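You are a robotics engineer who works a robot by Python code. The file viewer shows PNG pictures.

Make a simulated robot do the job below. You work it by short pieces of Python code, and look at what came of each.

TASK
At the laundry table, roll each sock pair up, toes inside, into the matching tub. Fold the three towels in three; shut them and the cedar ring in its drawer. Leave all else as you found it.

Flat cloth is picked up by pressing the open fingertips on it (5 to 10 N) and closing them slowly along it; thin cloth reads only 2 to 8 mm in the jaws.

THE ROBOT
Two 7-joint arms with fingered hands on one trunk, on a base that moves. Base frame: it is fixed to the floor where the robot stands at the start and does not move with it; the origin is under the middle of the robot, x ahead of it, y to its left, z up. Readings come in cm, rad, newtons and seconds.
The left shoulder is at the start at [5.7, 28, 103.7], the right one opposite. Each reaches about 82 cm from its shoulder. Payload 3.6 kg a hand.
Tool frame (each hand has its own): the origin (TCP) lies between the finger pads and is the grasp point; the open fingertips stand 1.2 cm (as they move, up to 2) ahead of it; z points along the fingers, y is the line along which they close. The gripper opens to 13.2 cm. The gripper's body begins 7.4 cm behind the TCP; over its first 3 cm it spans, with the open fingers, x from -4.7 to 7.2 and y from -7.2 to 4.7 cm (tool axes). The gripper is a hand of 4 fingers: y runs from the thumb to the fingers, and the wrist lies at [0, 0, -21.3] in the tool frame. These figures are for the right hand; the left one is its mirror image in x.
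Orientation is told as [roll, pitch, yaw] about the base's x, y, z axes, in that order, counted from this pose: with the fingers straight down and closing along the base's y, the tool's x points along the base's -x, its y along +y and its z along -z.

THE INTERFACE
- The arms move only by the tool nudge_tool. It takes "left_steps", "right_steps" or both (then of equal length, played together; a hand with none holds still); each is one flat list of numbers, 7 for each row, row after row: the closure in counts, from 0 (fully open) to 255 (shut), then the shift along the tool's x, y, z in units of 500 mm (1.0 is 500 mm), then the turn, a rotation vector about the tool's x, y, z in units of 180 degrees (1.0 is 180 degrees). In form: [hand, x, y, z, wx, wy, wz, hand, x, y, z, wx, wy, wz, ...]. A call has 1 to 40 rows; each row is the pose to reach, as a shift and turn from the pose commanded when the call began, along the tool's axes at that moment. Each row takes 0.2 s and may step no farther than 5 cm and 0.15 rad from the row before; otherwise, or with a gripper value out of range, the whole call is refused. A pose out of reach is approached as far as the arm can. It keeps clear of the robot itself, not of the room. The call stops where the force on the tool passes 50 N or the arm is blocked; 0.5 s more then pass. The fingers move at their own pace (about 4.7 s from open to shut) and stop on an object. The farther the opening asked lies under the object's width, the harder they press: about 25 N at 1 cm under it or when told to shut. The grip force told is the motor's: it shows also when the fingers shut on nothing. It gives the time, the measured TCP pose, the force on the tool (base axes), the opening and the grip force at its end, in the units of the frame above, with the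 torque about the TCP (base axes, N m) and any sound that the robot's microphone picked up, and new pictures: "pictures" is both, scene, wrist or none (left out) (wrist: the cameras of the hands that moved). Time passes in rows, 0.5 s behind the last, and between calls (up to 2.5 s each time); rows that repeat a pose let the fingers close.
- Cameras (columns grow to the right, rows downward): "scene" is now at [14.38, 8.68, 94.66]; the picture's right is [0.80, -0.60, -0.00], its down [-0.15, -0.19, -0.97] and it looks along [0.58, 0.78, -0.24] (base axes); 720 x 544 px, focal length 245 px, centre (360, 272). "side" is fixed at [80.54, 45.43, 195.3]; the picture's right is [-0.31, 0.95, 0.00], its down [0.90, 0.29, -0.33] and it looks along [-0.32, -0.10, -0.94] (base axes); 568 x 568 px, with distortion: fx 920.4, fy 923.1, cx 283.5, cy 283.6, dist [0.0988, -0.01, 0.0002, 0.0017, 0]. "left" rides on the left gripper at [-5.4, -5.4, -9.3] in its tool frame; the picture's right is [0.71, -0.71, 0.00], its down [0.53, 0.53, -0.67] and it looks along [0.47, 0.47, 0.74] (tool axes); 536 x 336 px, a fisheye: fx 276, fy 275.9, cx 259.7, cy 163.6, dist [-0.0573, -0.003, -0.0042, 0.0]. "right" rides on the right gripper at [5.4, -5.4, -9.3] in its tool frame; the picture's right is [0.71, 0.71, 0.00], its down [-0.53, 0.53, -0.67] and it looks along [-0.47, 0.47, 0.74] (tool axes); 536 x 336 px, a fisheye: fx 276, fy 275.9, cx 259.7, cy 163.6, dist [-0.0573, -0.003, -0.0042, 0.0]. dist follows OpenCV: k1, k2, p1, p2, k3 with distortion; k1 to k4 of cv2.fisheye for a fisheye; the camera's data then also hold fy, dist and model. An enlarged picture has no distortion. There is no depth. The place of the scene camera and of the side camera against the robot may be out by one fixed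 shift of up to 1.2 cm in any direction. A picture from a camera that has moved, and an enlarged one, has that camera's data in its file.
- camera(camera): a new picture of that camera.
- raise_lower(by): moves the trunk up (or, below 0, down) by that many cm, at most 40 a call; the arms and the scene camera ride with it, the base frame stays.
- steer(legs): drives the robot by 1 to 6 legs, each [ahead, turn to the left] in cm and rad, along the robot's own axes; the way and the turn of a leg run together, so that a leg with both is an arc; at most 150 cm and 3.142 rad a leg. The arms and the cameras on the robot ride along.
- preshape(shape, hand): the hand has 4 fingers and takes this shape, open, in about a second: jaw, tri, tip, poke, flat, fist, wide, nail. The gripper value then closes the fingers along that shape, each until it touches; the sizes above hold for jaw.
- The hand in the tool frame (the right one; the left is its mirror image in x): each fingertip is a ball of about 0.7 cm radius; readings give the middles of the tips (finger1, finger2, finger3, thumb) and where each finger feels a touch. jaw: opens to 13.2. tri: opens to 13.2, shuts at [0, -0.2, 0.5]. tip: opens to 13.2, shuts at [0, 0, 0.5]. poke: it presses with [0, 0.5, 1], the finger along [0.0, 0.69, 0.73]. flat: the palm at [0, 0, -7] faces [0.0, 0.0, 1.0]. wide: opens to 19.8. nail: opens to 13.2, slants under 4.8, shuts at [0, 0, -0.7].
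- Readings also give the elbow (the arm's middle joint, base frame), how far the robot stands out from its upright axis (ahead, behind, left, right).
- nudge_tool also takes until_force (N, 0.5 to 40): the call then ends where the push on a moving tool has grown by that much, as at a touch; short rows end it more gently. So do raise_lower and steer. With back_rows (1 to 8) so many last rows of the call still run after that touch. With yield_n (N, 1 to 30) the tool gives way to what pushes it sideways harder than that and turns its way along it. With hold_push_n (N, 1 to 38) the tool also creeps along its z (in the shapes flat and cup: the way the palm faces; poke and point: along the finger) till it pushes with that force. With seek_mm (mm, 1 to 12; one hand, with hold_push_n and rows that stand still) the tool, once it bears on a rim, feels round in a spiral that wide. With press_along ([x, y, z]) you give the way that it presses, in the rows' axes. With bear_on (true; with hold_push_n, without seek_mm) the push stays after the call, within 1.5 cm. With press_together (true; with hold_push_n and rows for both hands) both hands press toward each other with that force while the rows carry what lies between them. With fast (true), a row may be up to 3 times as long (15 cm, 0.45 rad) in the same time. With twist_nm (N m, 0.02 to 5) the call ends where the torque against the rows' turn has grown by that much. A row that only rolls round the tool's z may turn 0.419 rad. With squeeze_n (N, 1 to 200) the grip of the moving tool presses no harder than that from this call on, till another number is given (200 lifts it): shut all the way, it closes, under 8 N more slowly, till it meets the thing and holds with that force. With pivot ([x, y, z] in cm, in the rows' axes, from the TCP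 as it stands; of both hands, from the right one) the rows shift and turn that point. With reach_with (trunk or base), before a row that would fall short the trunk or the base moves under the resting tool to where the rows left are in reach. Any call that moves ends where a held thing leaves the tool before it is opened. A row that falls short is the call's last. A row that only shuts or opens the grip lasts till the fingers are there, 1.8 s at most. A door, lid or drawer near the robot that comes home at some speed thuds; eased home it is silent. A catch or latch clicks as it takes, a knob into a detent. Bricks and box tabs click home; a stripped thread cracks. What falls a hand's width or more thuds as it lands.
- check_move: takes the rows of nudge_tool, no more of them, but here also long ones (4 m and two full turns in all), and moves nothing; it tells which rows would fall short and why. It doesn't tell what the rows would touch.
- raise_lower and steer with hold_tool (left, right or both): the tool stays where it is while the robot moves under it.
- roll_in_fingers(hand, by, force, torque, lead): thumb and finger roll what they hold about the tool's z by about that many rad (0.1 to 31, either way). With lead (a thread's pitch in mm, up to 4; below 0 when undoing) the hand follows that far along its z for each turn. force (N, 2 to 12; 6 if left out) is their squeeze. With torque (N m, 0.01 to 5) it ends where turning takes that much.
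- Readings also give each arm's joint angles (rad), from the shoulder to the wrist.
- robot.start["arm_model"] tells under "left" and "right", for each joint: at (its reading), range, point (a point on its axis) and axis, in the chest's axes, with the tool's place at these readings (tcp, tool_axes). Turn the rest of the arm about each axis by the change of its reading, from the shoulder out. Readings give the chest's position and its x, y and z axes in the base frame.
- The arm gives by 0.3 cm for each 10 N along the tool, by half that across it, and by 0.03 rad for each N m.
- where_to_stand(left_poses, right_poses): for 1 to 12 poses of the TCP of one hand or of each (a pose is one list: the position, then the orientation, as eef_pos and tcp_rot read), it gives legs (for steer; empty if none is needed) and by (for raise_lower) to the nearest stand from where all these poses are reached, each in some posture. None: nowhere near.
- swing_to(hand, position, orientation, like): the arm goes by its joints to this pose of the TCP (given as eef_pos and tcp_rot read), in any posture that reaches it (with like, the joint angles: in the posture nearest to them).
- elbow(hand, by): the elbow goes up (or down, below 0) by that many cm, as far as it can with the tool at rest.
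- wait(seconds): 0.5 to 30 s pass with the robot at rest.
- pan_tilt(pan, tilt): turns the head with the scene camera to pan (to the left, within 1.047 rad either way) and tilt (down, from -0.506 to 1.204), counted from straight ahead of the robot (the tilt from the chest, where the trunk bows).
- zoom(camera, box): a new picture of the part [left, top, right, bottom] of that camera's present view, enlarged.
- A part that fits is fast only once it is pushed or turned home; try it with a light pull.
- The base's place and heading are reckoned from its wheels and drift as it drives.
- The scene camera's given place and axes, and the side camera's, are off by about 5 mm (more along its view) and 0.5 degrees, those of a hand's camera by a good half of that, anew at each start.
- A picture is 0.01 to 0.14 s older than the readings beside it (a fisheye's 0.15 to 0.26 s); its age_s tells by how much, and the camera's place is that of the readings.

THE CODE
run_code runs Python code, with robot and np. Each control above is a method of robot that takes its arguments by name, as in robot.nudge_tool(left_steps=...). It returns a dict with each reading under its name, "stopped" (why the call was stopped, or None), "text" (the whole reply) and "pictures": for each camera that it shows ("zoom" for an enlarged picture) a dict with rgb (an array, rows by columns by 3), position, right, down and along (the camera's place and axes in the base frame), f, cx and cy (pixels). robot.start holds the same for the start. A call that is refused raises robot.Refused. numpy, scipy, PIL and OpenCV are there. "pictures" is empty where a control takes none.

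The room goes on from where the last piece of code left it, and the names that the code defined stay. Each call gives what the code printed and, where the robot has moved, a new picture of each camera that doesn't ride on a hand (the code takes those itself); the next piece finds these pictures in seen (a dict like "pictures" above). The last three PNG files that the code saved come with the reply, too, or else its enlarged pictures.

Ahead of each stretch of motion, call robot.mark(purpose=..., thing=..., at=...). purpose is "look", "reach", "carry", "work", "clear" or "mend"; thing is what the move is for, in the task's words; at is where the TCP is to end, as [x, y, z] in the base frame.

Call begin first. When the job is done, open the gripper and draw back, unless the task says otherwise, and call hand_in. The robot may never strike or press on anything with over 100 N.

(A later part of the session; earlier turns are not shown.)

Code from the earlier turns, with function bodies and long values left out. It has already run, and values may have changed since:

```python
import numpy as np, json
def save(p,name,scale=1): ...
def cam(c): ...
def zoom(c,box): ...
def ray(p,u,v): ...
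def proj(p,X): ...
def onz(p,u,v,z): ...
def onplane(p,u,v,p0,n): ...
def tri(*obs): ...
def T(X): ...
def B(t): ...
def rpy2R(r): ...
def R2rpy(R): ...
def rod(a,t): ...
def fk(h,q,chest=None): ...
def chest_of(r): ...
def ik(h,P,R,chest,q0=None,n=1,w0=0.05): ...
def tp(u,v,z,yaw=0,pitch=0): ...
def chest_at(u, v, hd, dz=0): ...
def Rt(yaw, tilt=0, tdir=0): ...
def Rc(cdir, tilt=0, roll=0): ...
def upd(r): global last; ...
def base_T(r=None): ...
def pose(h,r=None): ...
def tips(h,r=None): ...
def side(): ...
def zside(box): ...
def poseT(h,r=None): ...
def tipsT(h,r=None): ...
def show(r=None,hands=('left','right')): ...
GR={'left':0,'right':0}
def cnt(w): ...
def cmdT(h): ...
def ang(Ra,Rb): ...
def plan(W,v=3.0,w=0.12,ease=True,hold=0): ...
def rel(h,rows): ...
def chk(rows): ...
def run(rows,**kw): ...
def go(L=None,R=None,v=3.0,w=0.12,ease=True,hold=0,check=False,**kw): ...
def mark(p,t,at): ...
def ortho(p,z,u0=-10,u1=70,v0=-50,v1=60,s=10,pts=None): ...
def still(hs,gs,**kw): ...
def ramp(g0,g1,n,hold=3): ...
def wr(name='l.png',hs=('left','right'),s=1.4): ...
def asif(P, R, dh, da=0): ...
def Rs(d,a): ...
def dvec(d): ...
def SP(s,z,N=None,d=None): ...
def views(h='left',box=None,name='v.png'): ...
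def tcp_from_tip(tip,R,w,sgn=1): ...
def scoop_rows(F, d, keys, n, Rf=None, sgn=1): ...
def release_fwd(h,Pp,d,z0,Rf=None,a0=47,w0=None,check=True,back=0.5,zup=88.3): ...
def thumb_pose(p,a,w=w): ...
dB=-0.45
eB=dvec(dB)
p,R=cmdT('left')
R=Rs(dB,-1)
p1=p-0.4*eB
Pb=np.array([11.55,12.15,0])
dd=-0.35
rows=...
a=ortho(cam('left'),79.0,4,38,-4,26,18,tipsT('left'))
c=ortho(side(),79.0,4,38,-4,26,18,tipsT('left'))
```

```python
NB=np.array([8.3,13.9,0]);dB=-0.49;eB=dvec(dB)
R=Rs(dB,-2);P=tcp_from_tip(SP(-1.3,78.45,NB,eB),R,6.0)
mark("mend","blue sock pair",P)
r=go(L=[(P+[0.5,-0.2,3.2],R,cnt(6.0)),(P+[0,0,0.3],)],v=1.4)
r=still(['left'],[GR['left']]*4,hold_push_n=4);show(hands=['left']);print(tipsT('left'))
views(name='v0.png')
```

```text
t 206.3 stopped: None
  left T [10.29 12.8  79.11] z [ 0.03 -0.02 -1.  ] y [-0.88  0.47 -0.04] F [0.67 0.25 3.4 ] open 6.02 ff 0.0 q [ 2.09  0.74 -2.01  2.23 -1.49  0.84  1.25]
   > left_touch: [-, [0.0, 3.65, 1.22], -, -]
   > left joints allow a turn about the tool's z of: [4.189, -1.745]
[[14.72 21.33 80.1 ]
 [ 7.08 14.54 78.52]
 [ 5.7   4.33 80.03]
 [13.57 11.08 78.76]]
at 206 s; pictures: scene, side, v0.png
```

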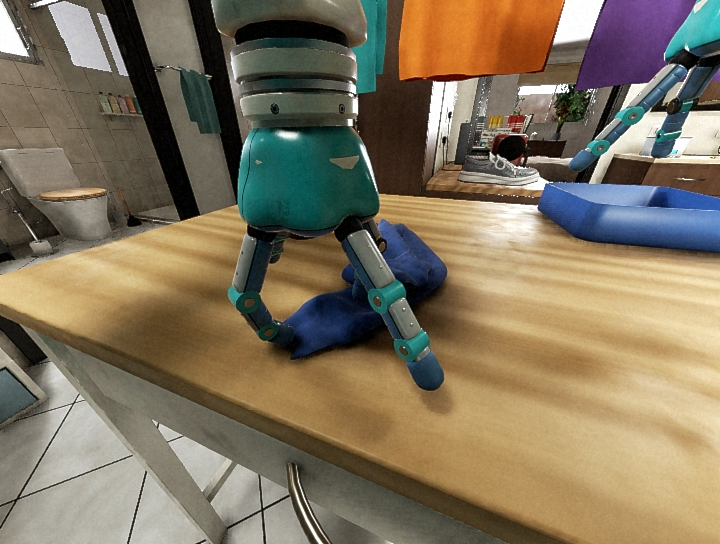

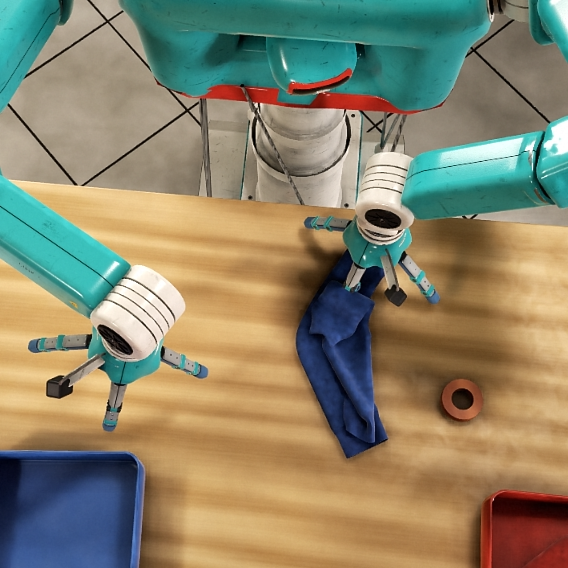

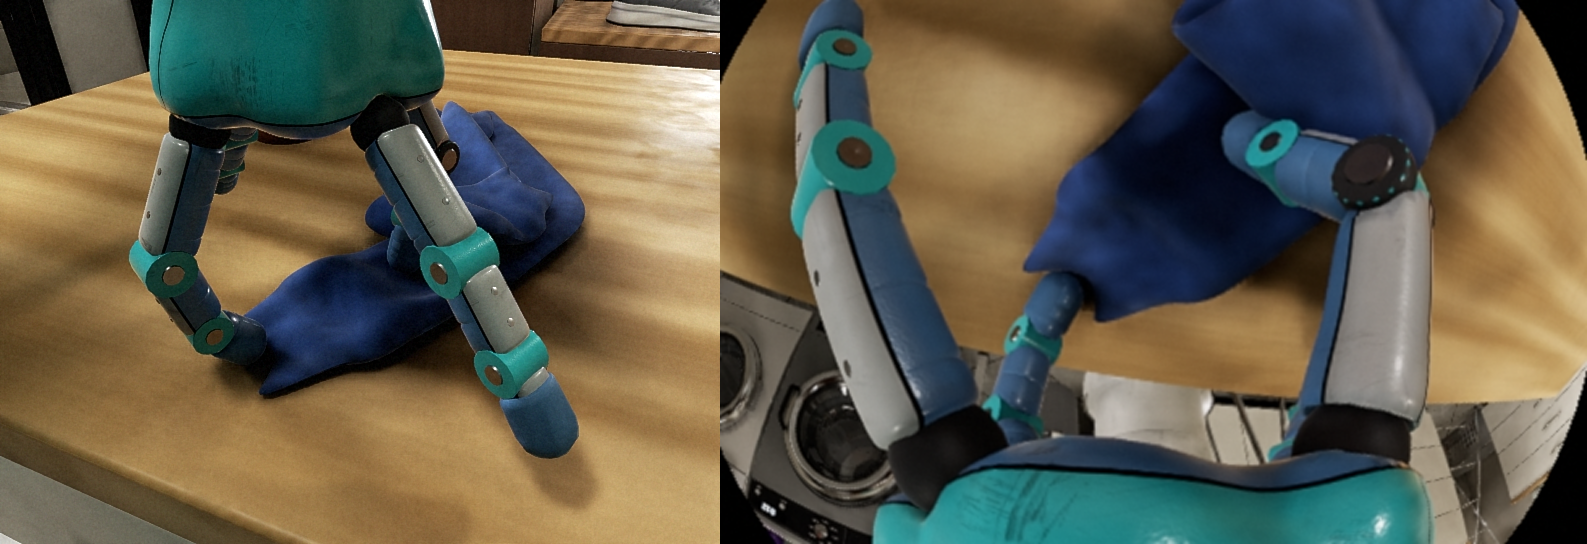

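```python
rows=scoop_rows(NB,dB,[(0,-1.35,78.48,6.0,-1.5),(0.1,-1.2,78.47,5.9,-0.3),(1,4.0,78.5,0.6,-0.3)],13)
rows+=[(rows[-1][0],rows[-1][1],255)]*2
mark("work","blue sock pair",rows[-1][0])
r=run({'left':rows},squeeze_n=8);show(hands=['left']);print(tipsT('left'))
views(name='v0.png')
```

```text
t 209.9 stopped: None
  left T [12.65 11.6  78.92] z [ 0.01 -0.01 -1.  ] y [-0.88  0.47 -0.01] F [0.34 0.13 1.1 ] open 1.38 ff 8.2 q [ 2.05  0.71 -1.98  2.1  -1.39  0.88  1.12]
   > left joints allow a turn about the tool's z of: [4.014, -2.793]
[[16.23 18.19 78.53]
 [12.13 11.92 78.7 ]
 [ 9.13  5.01 78.5 ]
 [13.45 11.14 78.61]]
at 210 s; pictures: scene, side, v0.png
```

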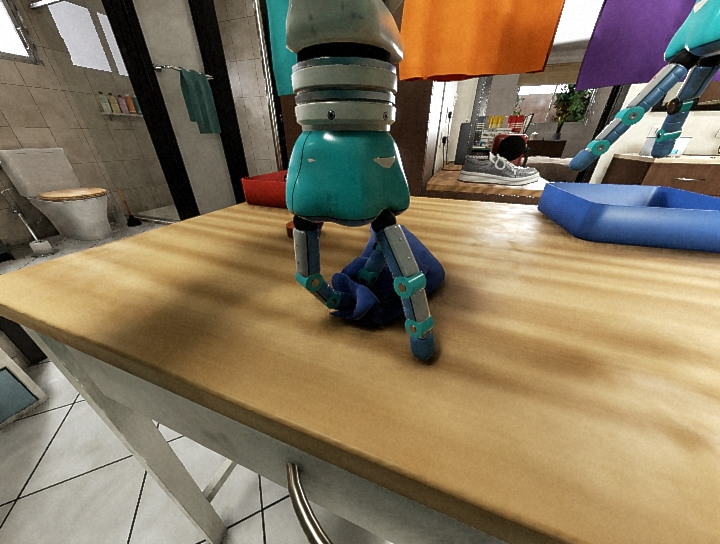

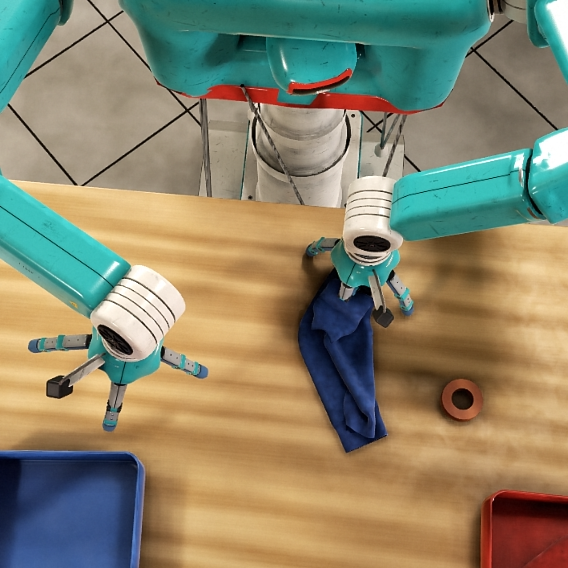

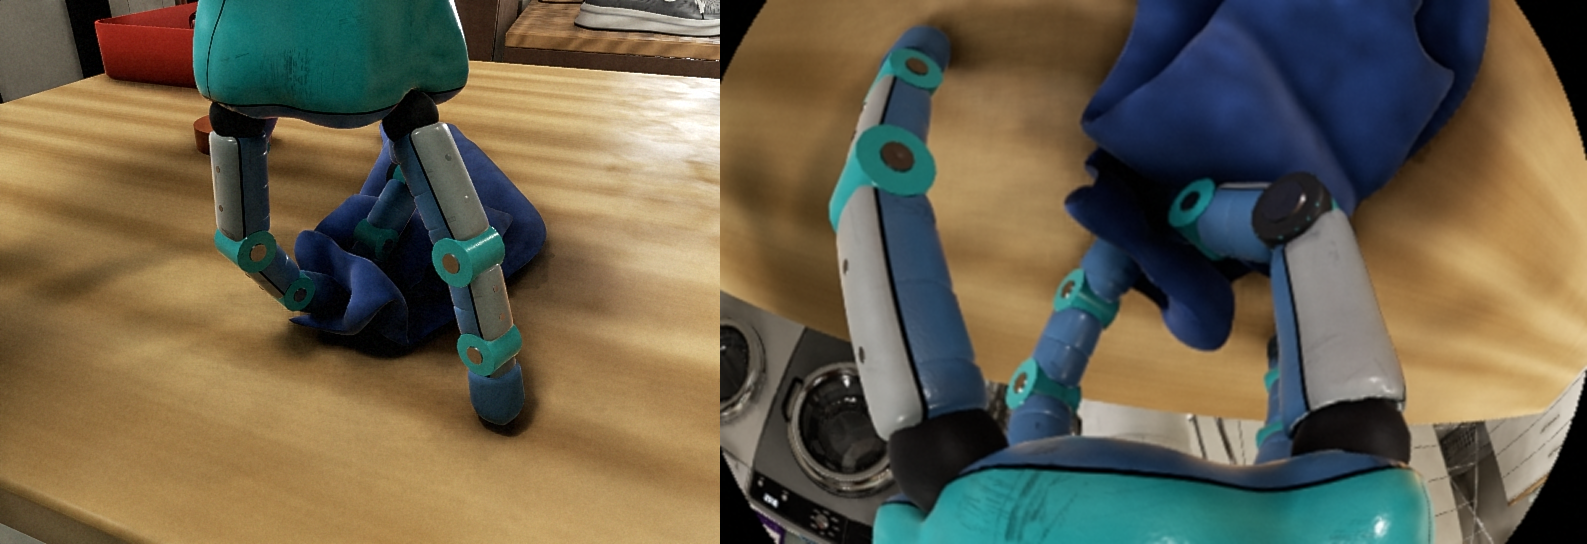

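```python
Pb=np.array([12.7,11.55,0]);dd=-0.38
mark("work","blue sock pair",SP(6.3,81.5,Pb,eB))
rows=go(L=[(SP(0.6,81.2,Pb,eB),Rs(dB,10)),(SP(3.0,82.7,Pb,eB),Rs(dd,30)),(SP(5.4,82.4,Pb,eB),Rs(dd,43)),(SP(6.4,81.5,Pb,eB),Rs(dd,45))],v=1.0,w=0.09,check=True)
r=run(rows);show(hands=['left'])
views()
```

```text
12 rows: every row is in reach
left fingertips at the last pose, as now bent (base frame): [[46.6, 48.8, 81.2], [45.1, 41.5, 81.8], [44.4, 34.0, 81.2], [46.2, 41.3, 80.6]]
t 212.8 stopped: None
  left T [18.39  8.52 81.48] z [-0.66  0.26 -0.7 ] y [-0.65  0.26  0.71] F [ 0.56 -0.23  0.7 ] open 0.99 ff 7.9 q [ 1.78  0.22 -1.87  0.87 -0.71  1.89  0.49]
   > left joints allow a turn about the tool's z of: [3.491, -2.269]
at 213 s; pictures: scene, side, v.png
```

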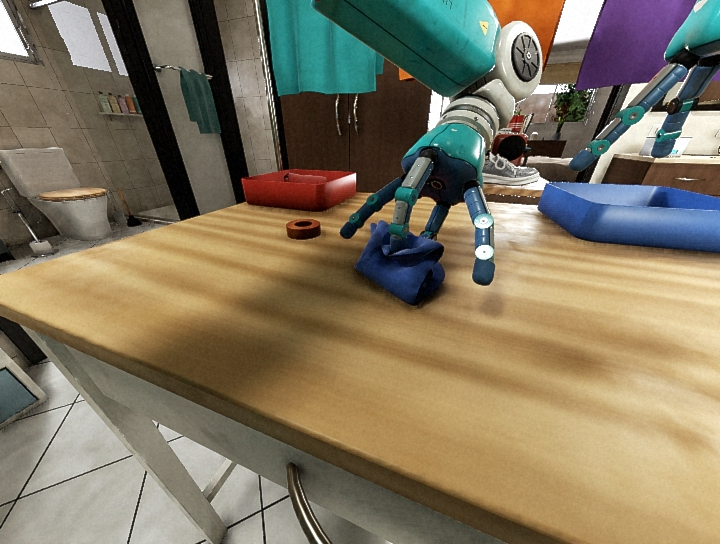

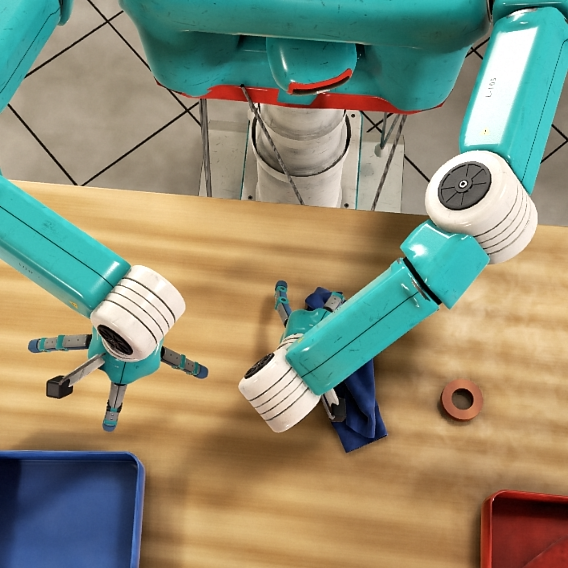

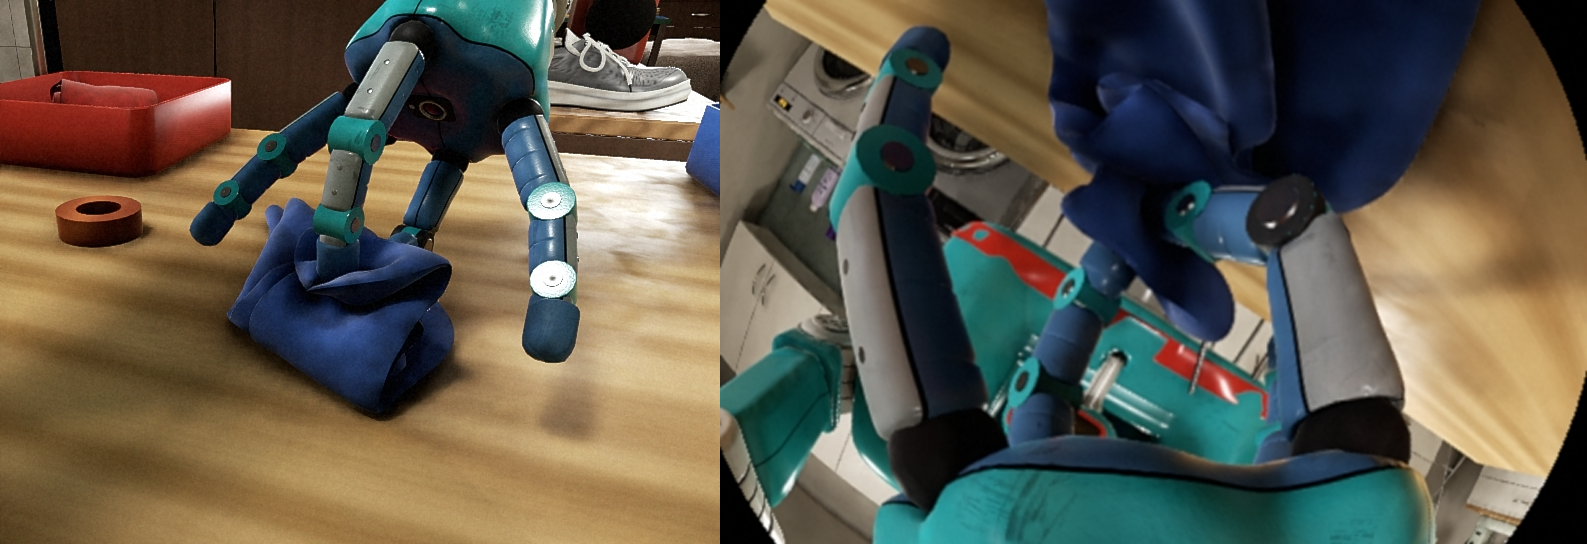

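```python
def fing_pose(s,z,a,w,d=dd):
    R=Rs(d,a);return (tcp_from_tip(SP(s,z,Pb,eB),R,w),R,cnt(w))
print(tipsT('left'))
mark("work","blue sock pair",fing_pose(11,80.6,0,3)[0])
rows=go(L=[fing_pose(6.2,81.2,36,0.6),fing_pose(6.8,81.0,22,2.0),fing_pose(8.4,80.7,6,2.8),fing_pose(10.8,80.5,-6,3.4),fing_pose(11.2,82.0,-9,4.2),fing_pose(7,85.3,-12,5.6),fing_pose(4,85.5,-15,6.4)],v=1.1,w=0.09,check=True)
r=run(rows);show(hands=['left'])
views()
a=ortho(cam('left'),79.0,4,38,-4,26,18,tipsT('left'));c=ortho(side(),79.0,4,38,-4,26,18,tipsT('left'))
save(np.hstack([a,c]),'o1.png')
```

```text
[[20.91 15.59 81.2 ]
 [17.73  8.72 81.75]
 [15.37  1.68 81.15]
 [18.69  8.35 80.66]]
20 rows: every row is in reach
left fingertips at the last pose, as now bent (base frame): [[48.2, 48.9, 86.6], [46.3, 41.6, 86.5], [45.8, 34.0, 86.5], [47.7, 41.3, 86.9]]
t 218.2 stopped: None
  left T [19.42  8.41 86.95] z [ 0.24 -0.1  -0.96] y [-0.89  0.36 -0.26] F [ 0.45  0.61 -0.8 ] open 6.38 ff 0.1 q [ 2.25  0.73 -2.    2.03 -1.39  0.81  1.21]
   > left joints allow a turn about the tool's z of: [4.189, -2.618]
at 218 s; pictures: scene, side, v.png, o1.png
```

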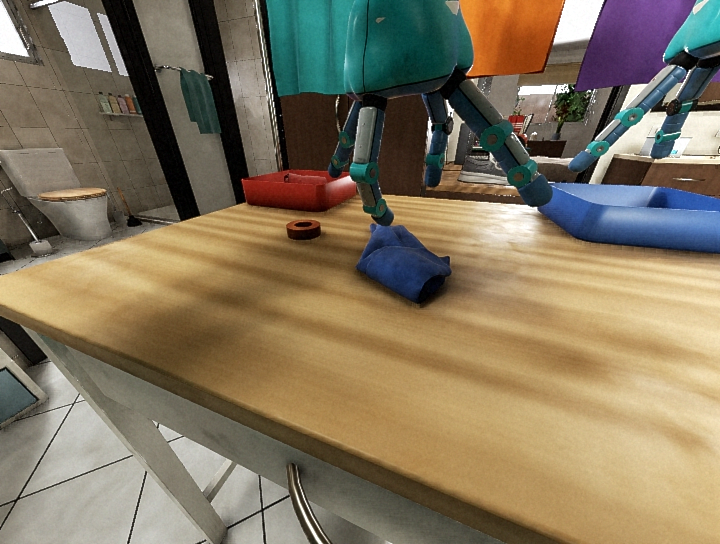

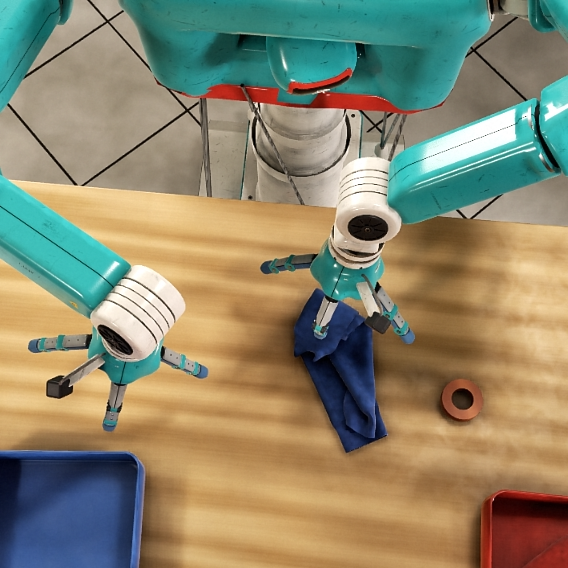

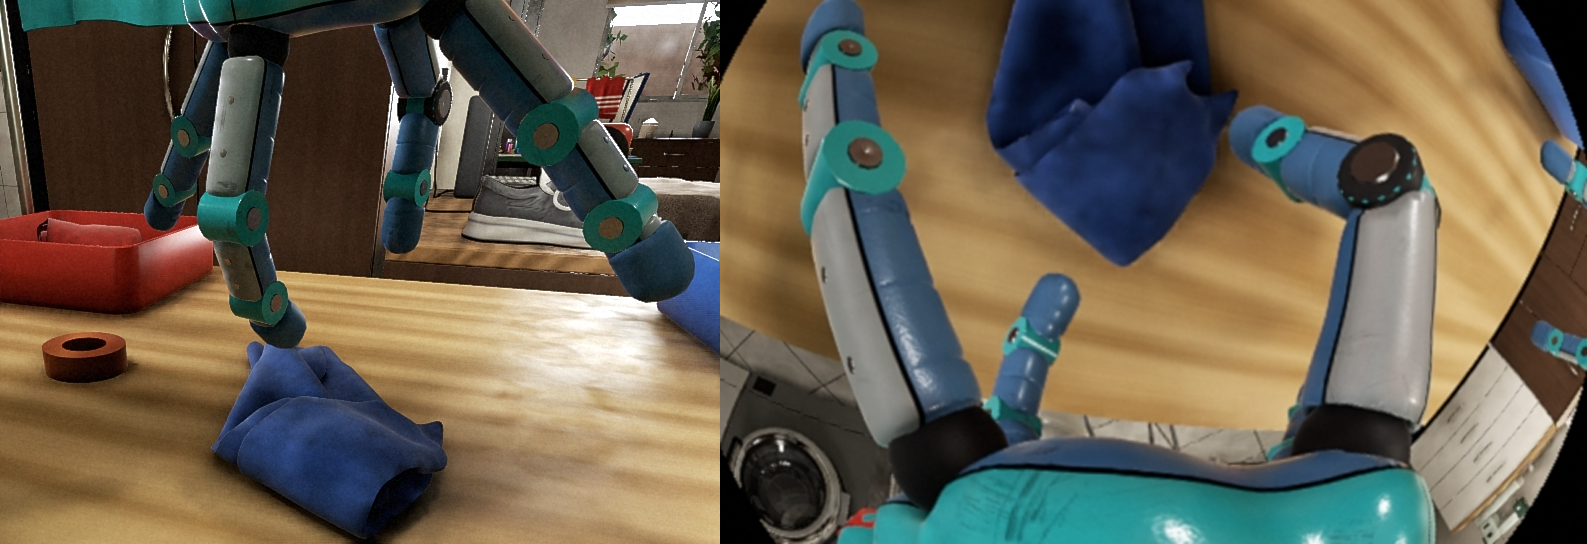

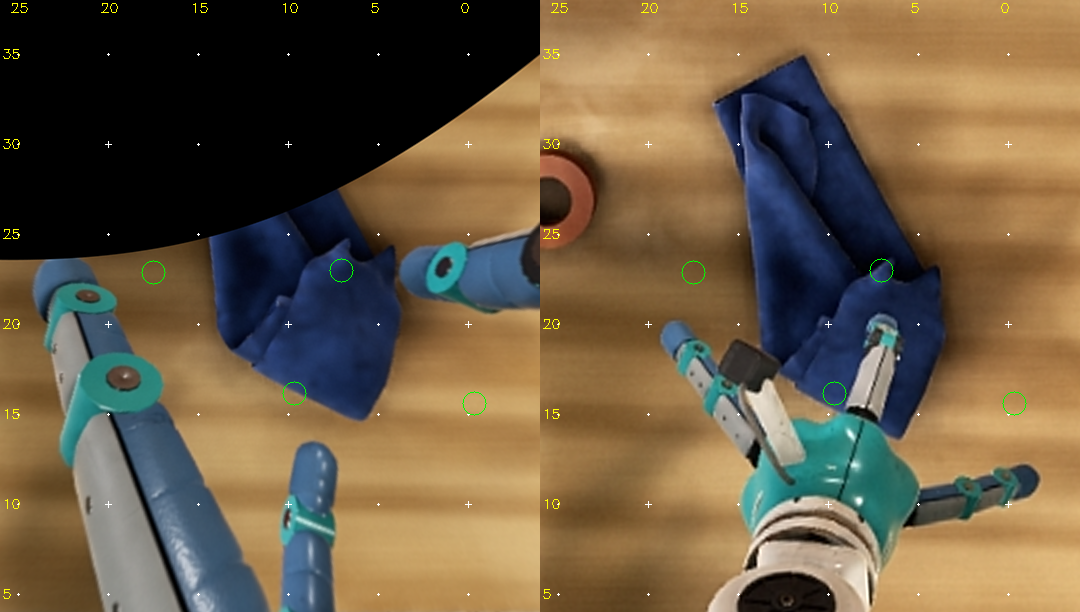

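```python
F2=np.array([16.1,9.0,0]);d2=-0.42
R=Rs(d2,-4);P=tcp_from_tip(SP(-1.4,78.52,F2,dvec(d2)),R,10.0)
mark("reach","blue sock pair",P)
r=go(L=[(P+[0,0,4.0],R,cnt(10.0)),(P+[0,0,0.05],)],v=1.3,hold=1);show(hands=['left']);print(tipsT('left'))
views(name='v0.png')
z1=zoom('scene',[350,215,490,321]);save(z1,'z1.png',1.3)
```

```text
t 220.8 stopped: None
  left T [20.04  7.29 79.45] z [ 0.07 -0.03 -1.  ] y [-0.91  0.4  -0.07] F [ 0.79  0.33 -0.5 ] open 9.89 ff 0.1 q [ 2.05  0.57 -1.98  1.79 -1.26  0.88  1.  ]
   > left joints allow a turn about the tool's z of: [4.014, -2.793]
[[23.91 16.17 80.39]
 [15.03  9.56 78.39]
 [16.11 -1.46 80.31]
 [25.16  5.03 79.37]]
at 221 s; pictures: scene, side, v0.png, z1.png
```

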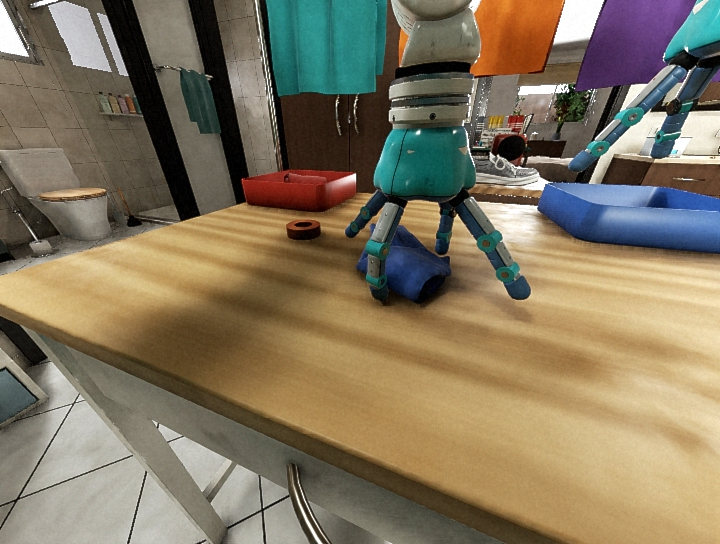

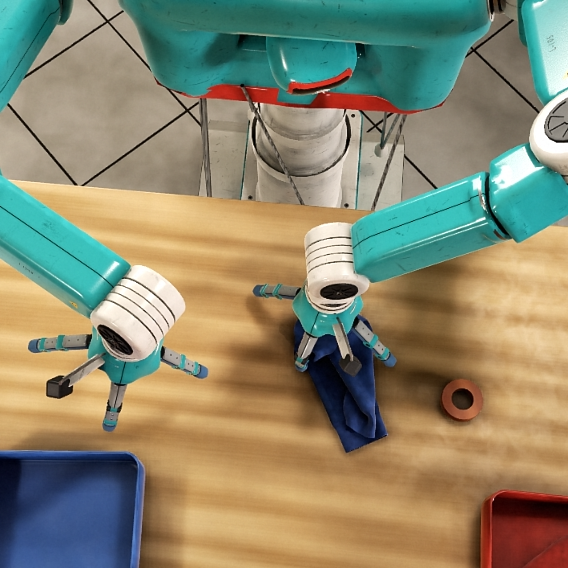

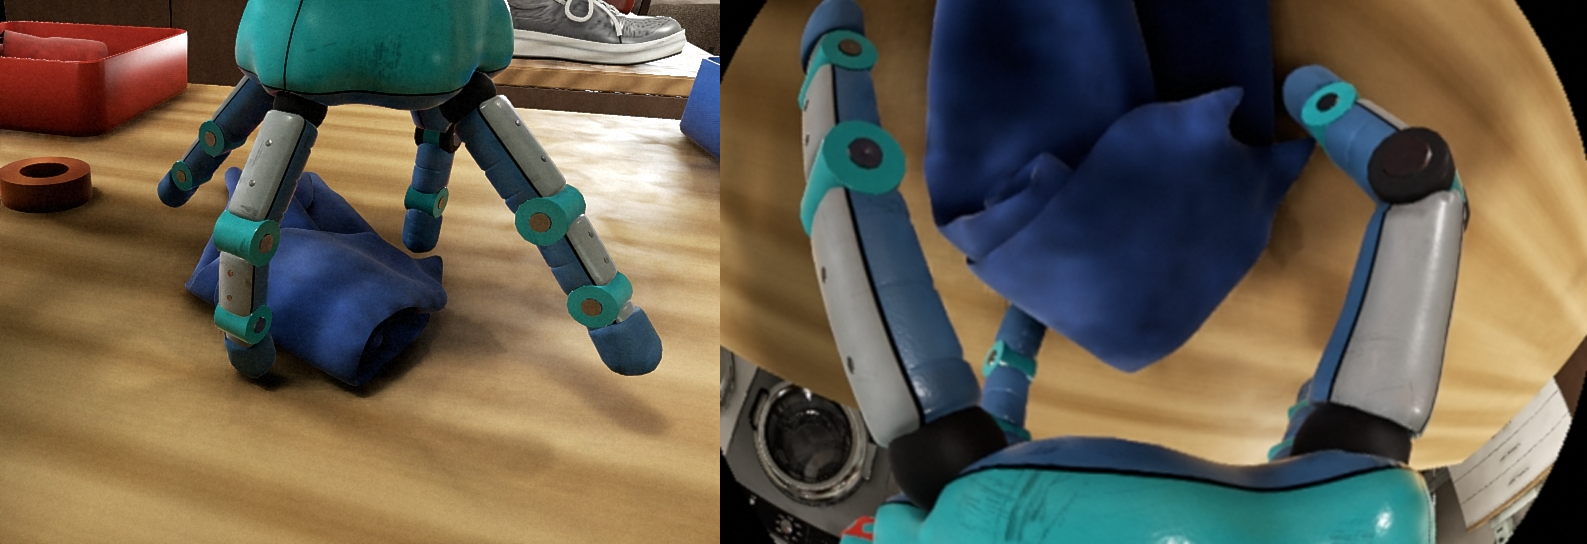

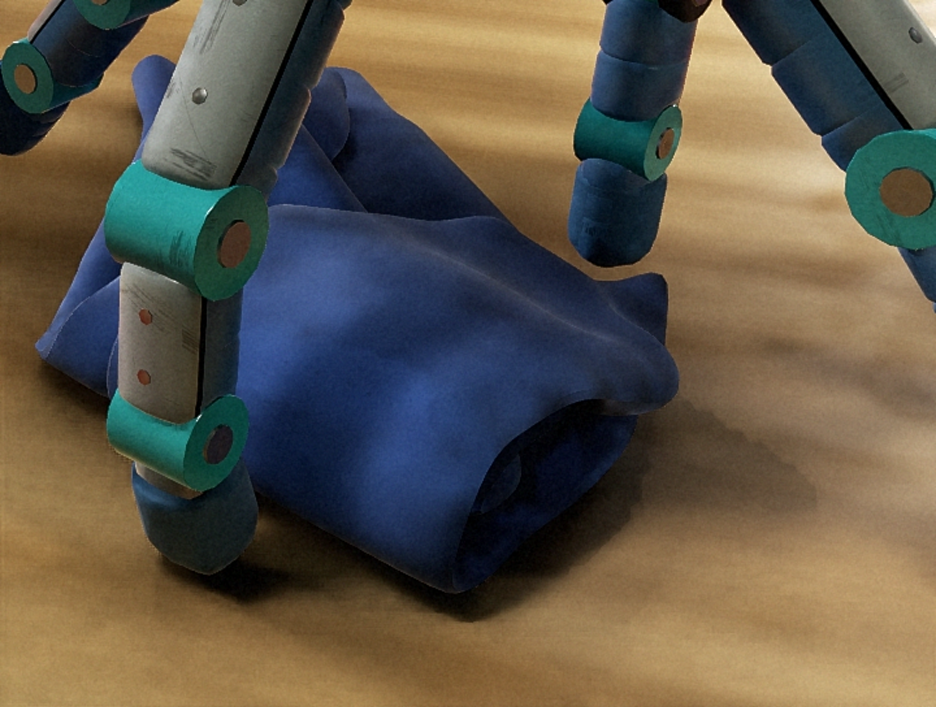

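```python
pl=cam('left');pd=side()
zs=zside([280,320,360,400]);save(zs,'z2.png',1.3)
# scene camera bias from the thumb tip, seen at the same place
tt=tips('left')[3];print(proj(z1,tt)*1.3)
off=np.array([617,222])/1.3-proj(z1,tt)[0];print(off)
for n,a,b in [('tipR',(1316,142),(662,277)),('shoulderR',(1268,245),(675,385)),('tipL',(1240,88),(500,217))]:
    X,res=tri((pl,(a[0]-720)/1.619,a[1]/1.619),(z1,b[0]/1.3-off[0],b[1]/1.3-off[1]));print(n,T(X),res)
```

```text
[[624.27 231.45]]
[-5.59 -7.27]
tipR [24.43  4.   78.72] [0.06 0.06]
shoulderR [20.77  3.49 78.43] [0.15 0.15]
tipL [24.95  7.   79.32] [0.21 0.21]
at 221 s; pictures: z2.png
```

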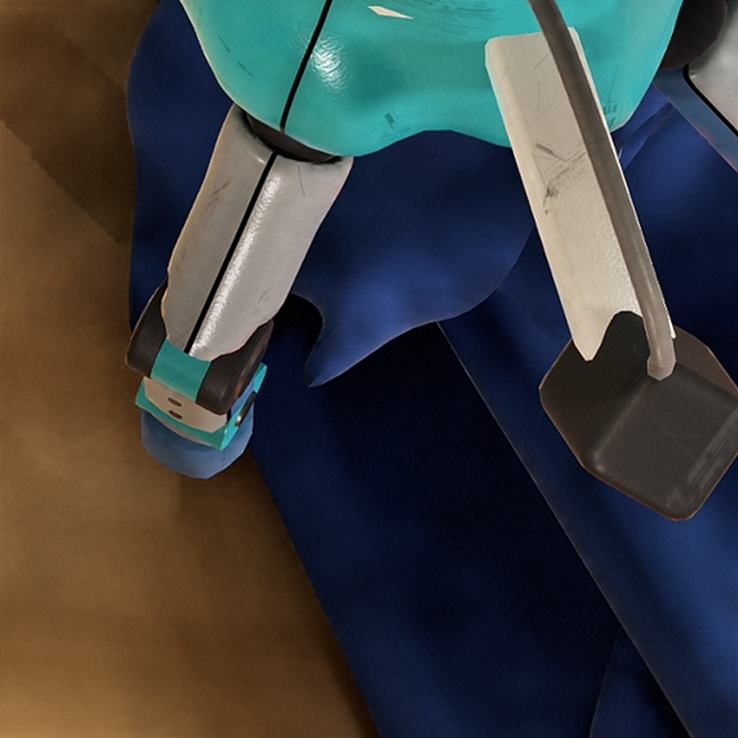

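```python
def asin_d(dz,w): return -np.degrees(np.arcsin(dz/(w+1.24)))
keys=[(0,-1.2,78.45,9.9,asin_d(1.0,9.9)),(0.3,-0.6,78.45,7.6,asin_d(1.0,7.6)),(1,0.2,78.45,4.0,asin_d(1.1,4.0))]
rows=scoop_rows(F2,d2,keys,13);rows+=[rows[-1]]
mark("work","blue sock pair",rows[-1][0])
r=run({'left':rows},squeeze_n=8);show(hands=['left']);print(tipsT('left'))
views(name='v0.png')
z1=zoom('scene',[350,215,490,321]);save(z1,'z1.png',1.3)
```

```text
t 224.1 stopped: None
  left T [18.5   7.89 79.47] z [ 0.19 -0.09 -0.98] y [-0.89  0.4  -0.21] F [ 0.58  0.28 -0.2 ] open 3.34 ff 2.5 q [ 2.15  0.6  -2.08  1.99 -1.51  0.71  1.28]
   > left joints allow a turn about the tool's z of: [4.189, -1.745]
[[21.98 15.68 79.52]
 [16.95  8.63 78.89]
 [14.92  0.06 79.56]
 [20.2   7.15 79.59]]
at 224 s; pictures: scene, side, v0.png, z1.png
```

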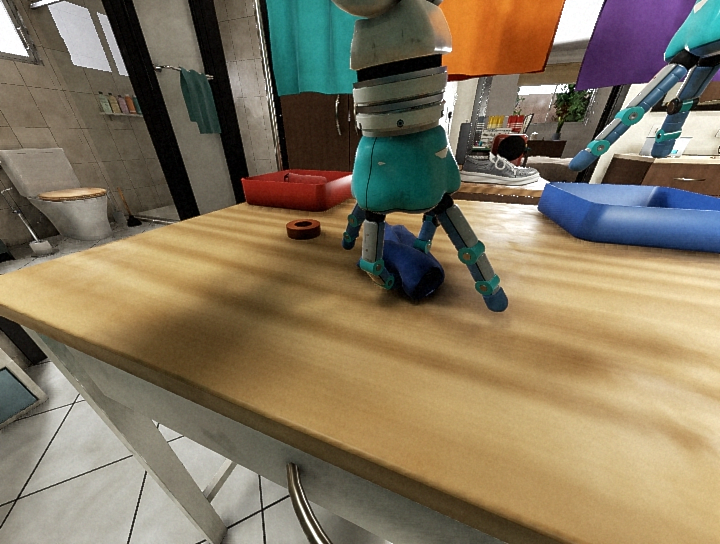

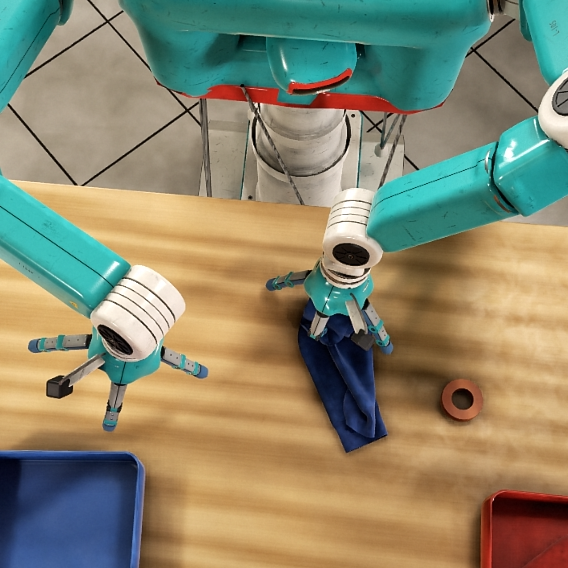

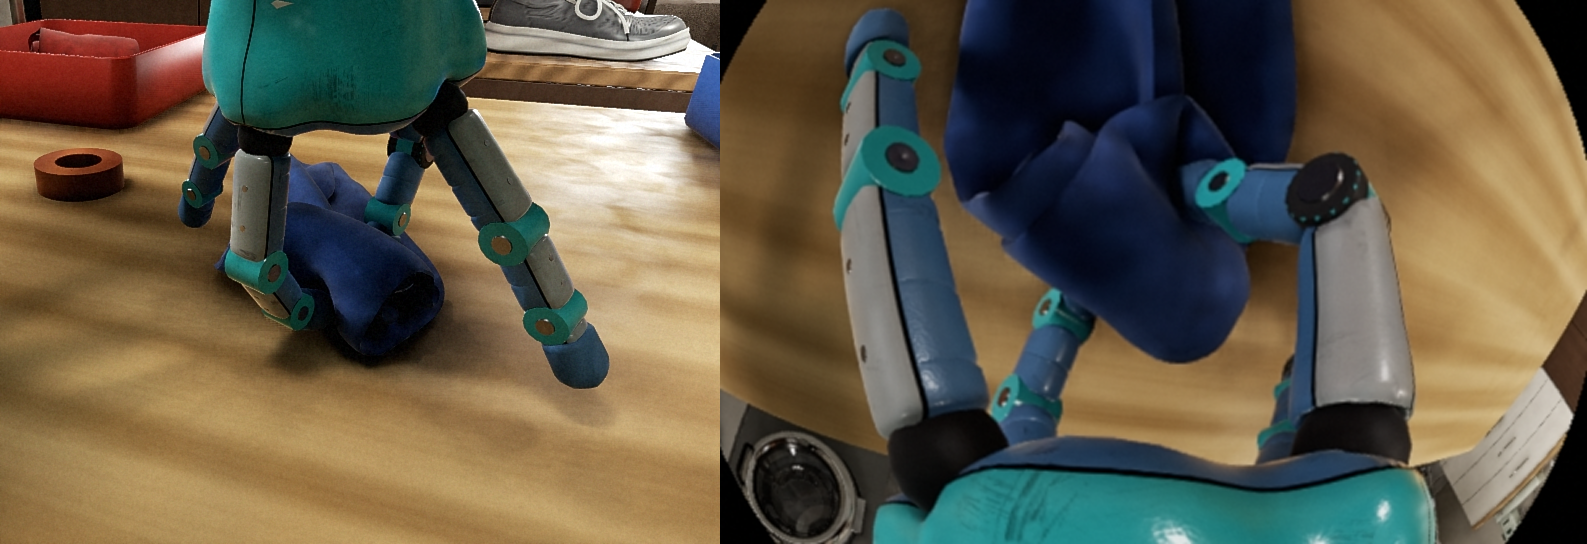

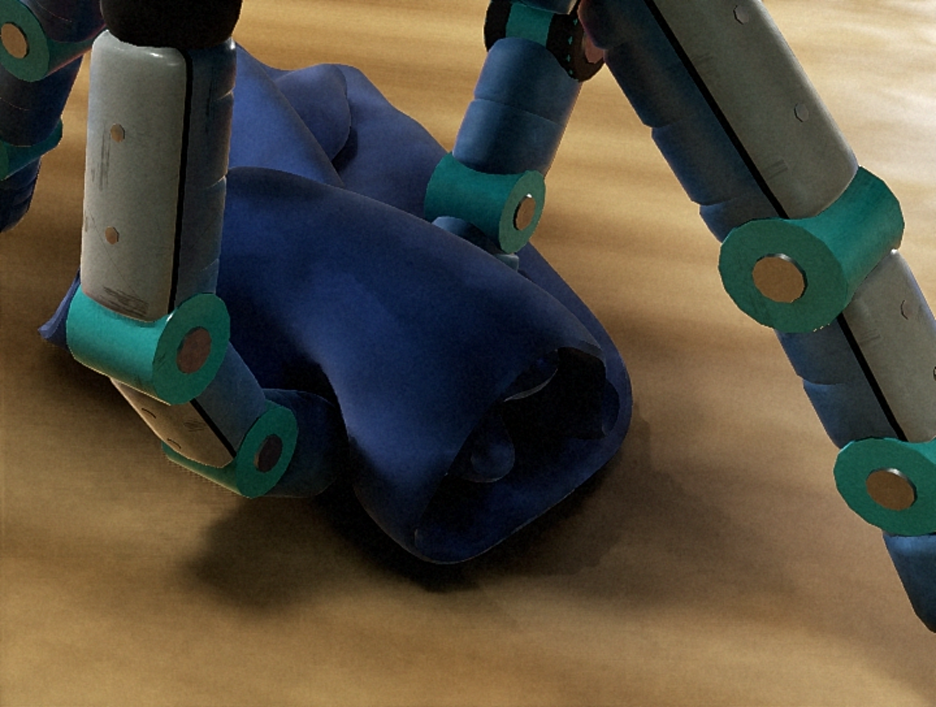

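```python
mark("work","blue sock pair",[19.8,8.6,81.2])
rows=go(L=[([18.5,7.9,79.7],Rs(-0.42,-9),cnt(2.4)),([17.2,8.2,80.7],Rs(-0.28,8)),([16.9,8.3,81.5],Rs(-0.1,28)),([18.4,8.5,81.6],Rs(0.04,46)),([19.8,8.7,81.2],Rs(0.1,53))],v=1.1,w=0.1,check=True)
r=run(rows,squeeze_n=8);show(hands=['left'])
views()
```

```text
16 rows: every row is in reach
left fingertips at the last pose, as now bent (base frame): [[44.4, 50.0, 81.2], [45.8, 41.4, 82.5], [50.0, 33.8, 81.2], [48.0, 42.2, 79.5]]
t 227.8 stopped: None
  left T [19.86  8.68 81.22] z [-0.79 -0.09 -0.6 ] y [-0.6  -0.07  0.8 ] F [ 0.05 -0.22  0.9 ] open 1.95 ff 0.3 q [ 1.67  0.29 -1.85  0.72 -0.48  1.89  0.76]
   > left joints allow a turn about the tool's z of: [3.84, -2.443]
at 228 s; pictures: scene, side, v.png
```

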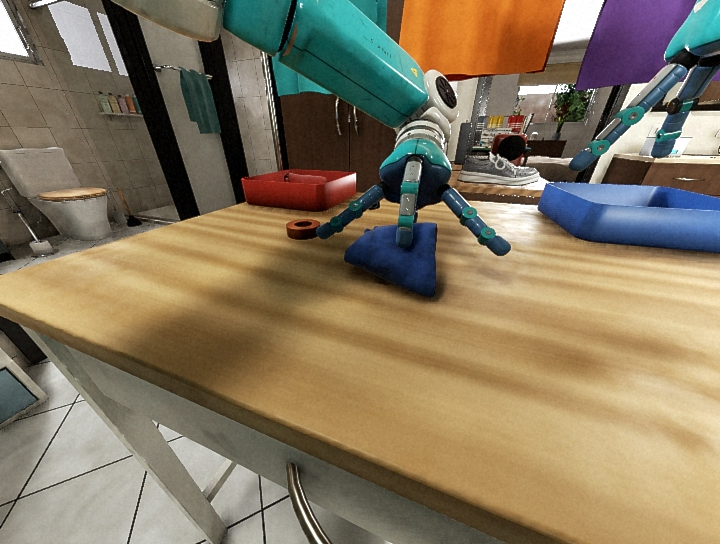

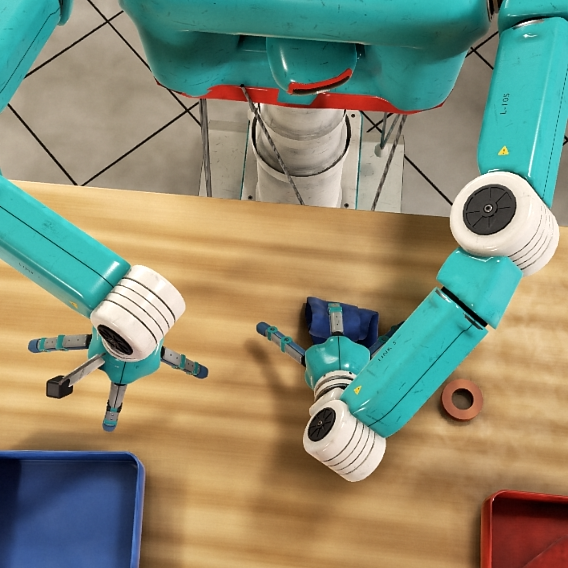

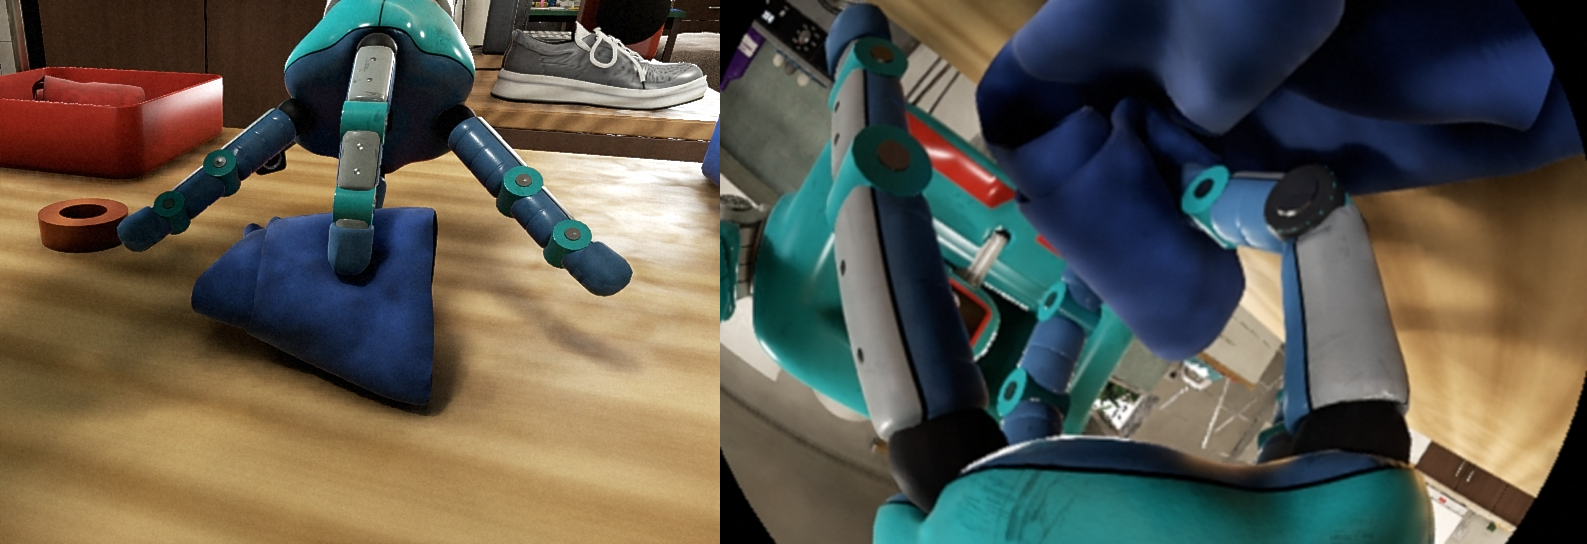

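```python
print(tipsT('left'))
Pb=np.array([19.86,8.68,0]);dd=0.2;eB=dvec(dd)
def fing_pose(s,z,a,w,d=None):
    R=Rs(dd if d is None else d,a);return (tcp_from_tip(SP(s,z,Pb,eB),R,w),R,cnt(w))
mark("work","blue sock pair",fing_pose(2.8,81.4,8,3.8)[0])
rows=go(L=[fing_pose(-0.3,81.9,44,2.2),fing_pose(1.0,81.6,28,2.9),fing_pose(2.4,81.3,10,3.6),fing_pose(2.9,81.6,0,4.4),fing_pose(2.2,83.6,-6,5.4),fing_pose(-1,85.5,-14,6.4)],v=1.1,w=0.09,check=True)
r=run(rows);show(hands=['left'])
views()
a=ortho(cam('left'),79.0,8,38,-4,26,18,tipsT('left'));c=ortho(side(),79.0,8,38,-4,26,18,tipsT('left'))
save(np.hstack([a,c]),'o1.png')
```

```text
[[19.3  17.82 81.55]
 [18.5   8.5  82.21]
 [21.28 -0.41 81.55]
 [20.28  8.75 79.67]]
18 rows: every row is in reach
left fingertips at the last pose, as now bent (base frame): [[45.6, 51.2, 87.3], [48.2, 42.4, 86.0], [53.1, 34.6, 87.3], [50.9, 43.6, 86.7]]
t 232.1 stopped: None
  left T [22.28  9.27 86.88] z [ 0.24  0.05 -0.97] y [-0.95 -0.19 -0.24] F [ 1.11  0.36 -1.3 ] open 6.4 ff 0.1 q [ 2.38  0.56 -2.18  1.86 -1.14  0.8   1.59]
   > left joints allow a turn about the tool's z of: [4.712, -1.92]
at 232 s; pictures: scene, side, v.png, o1.png
```

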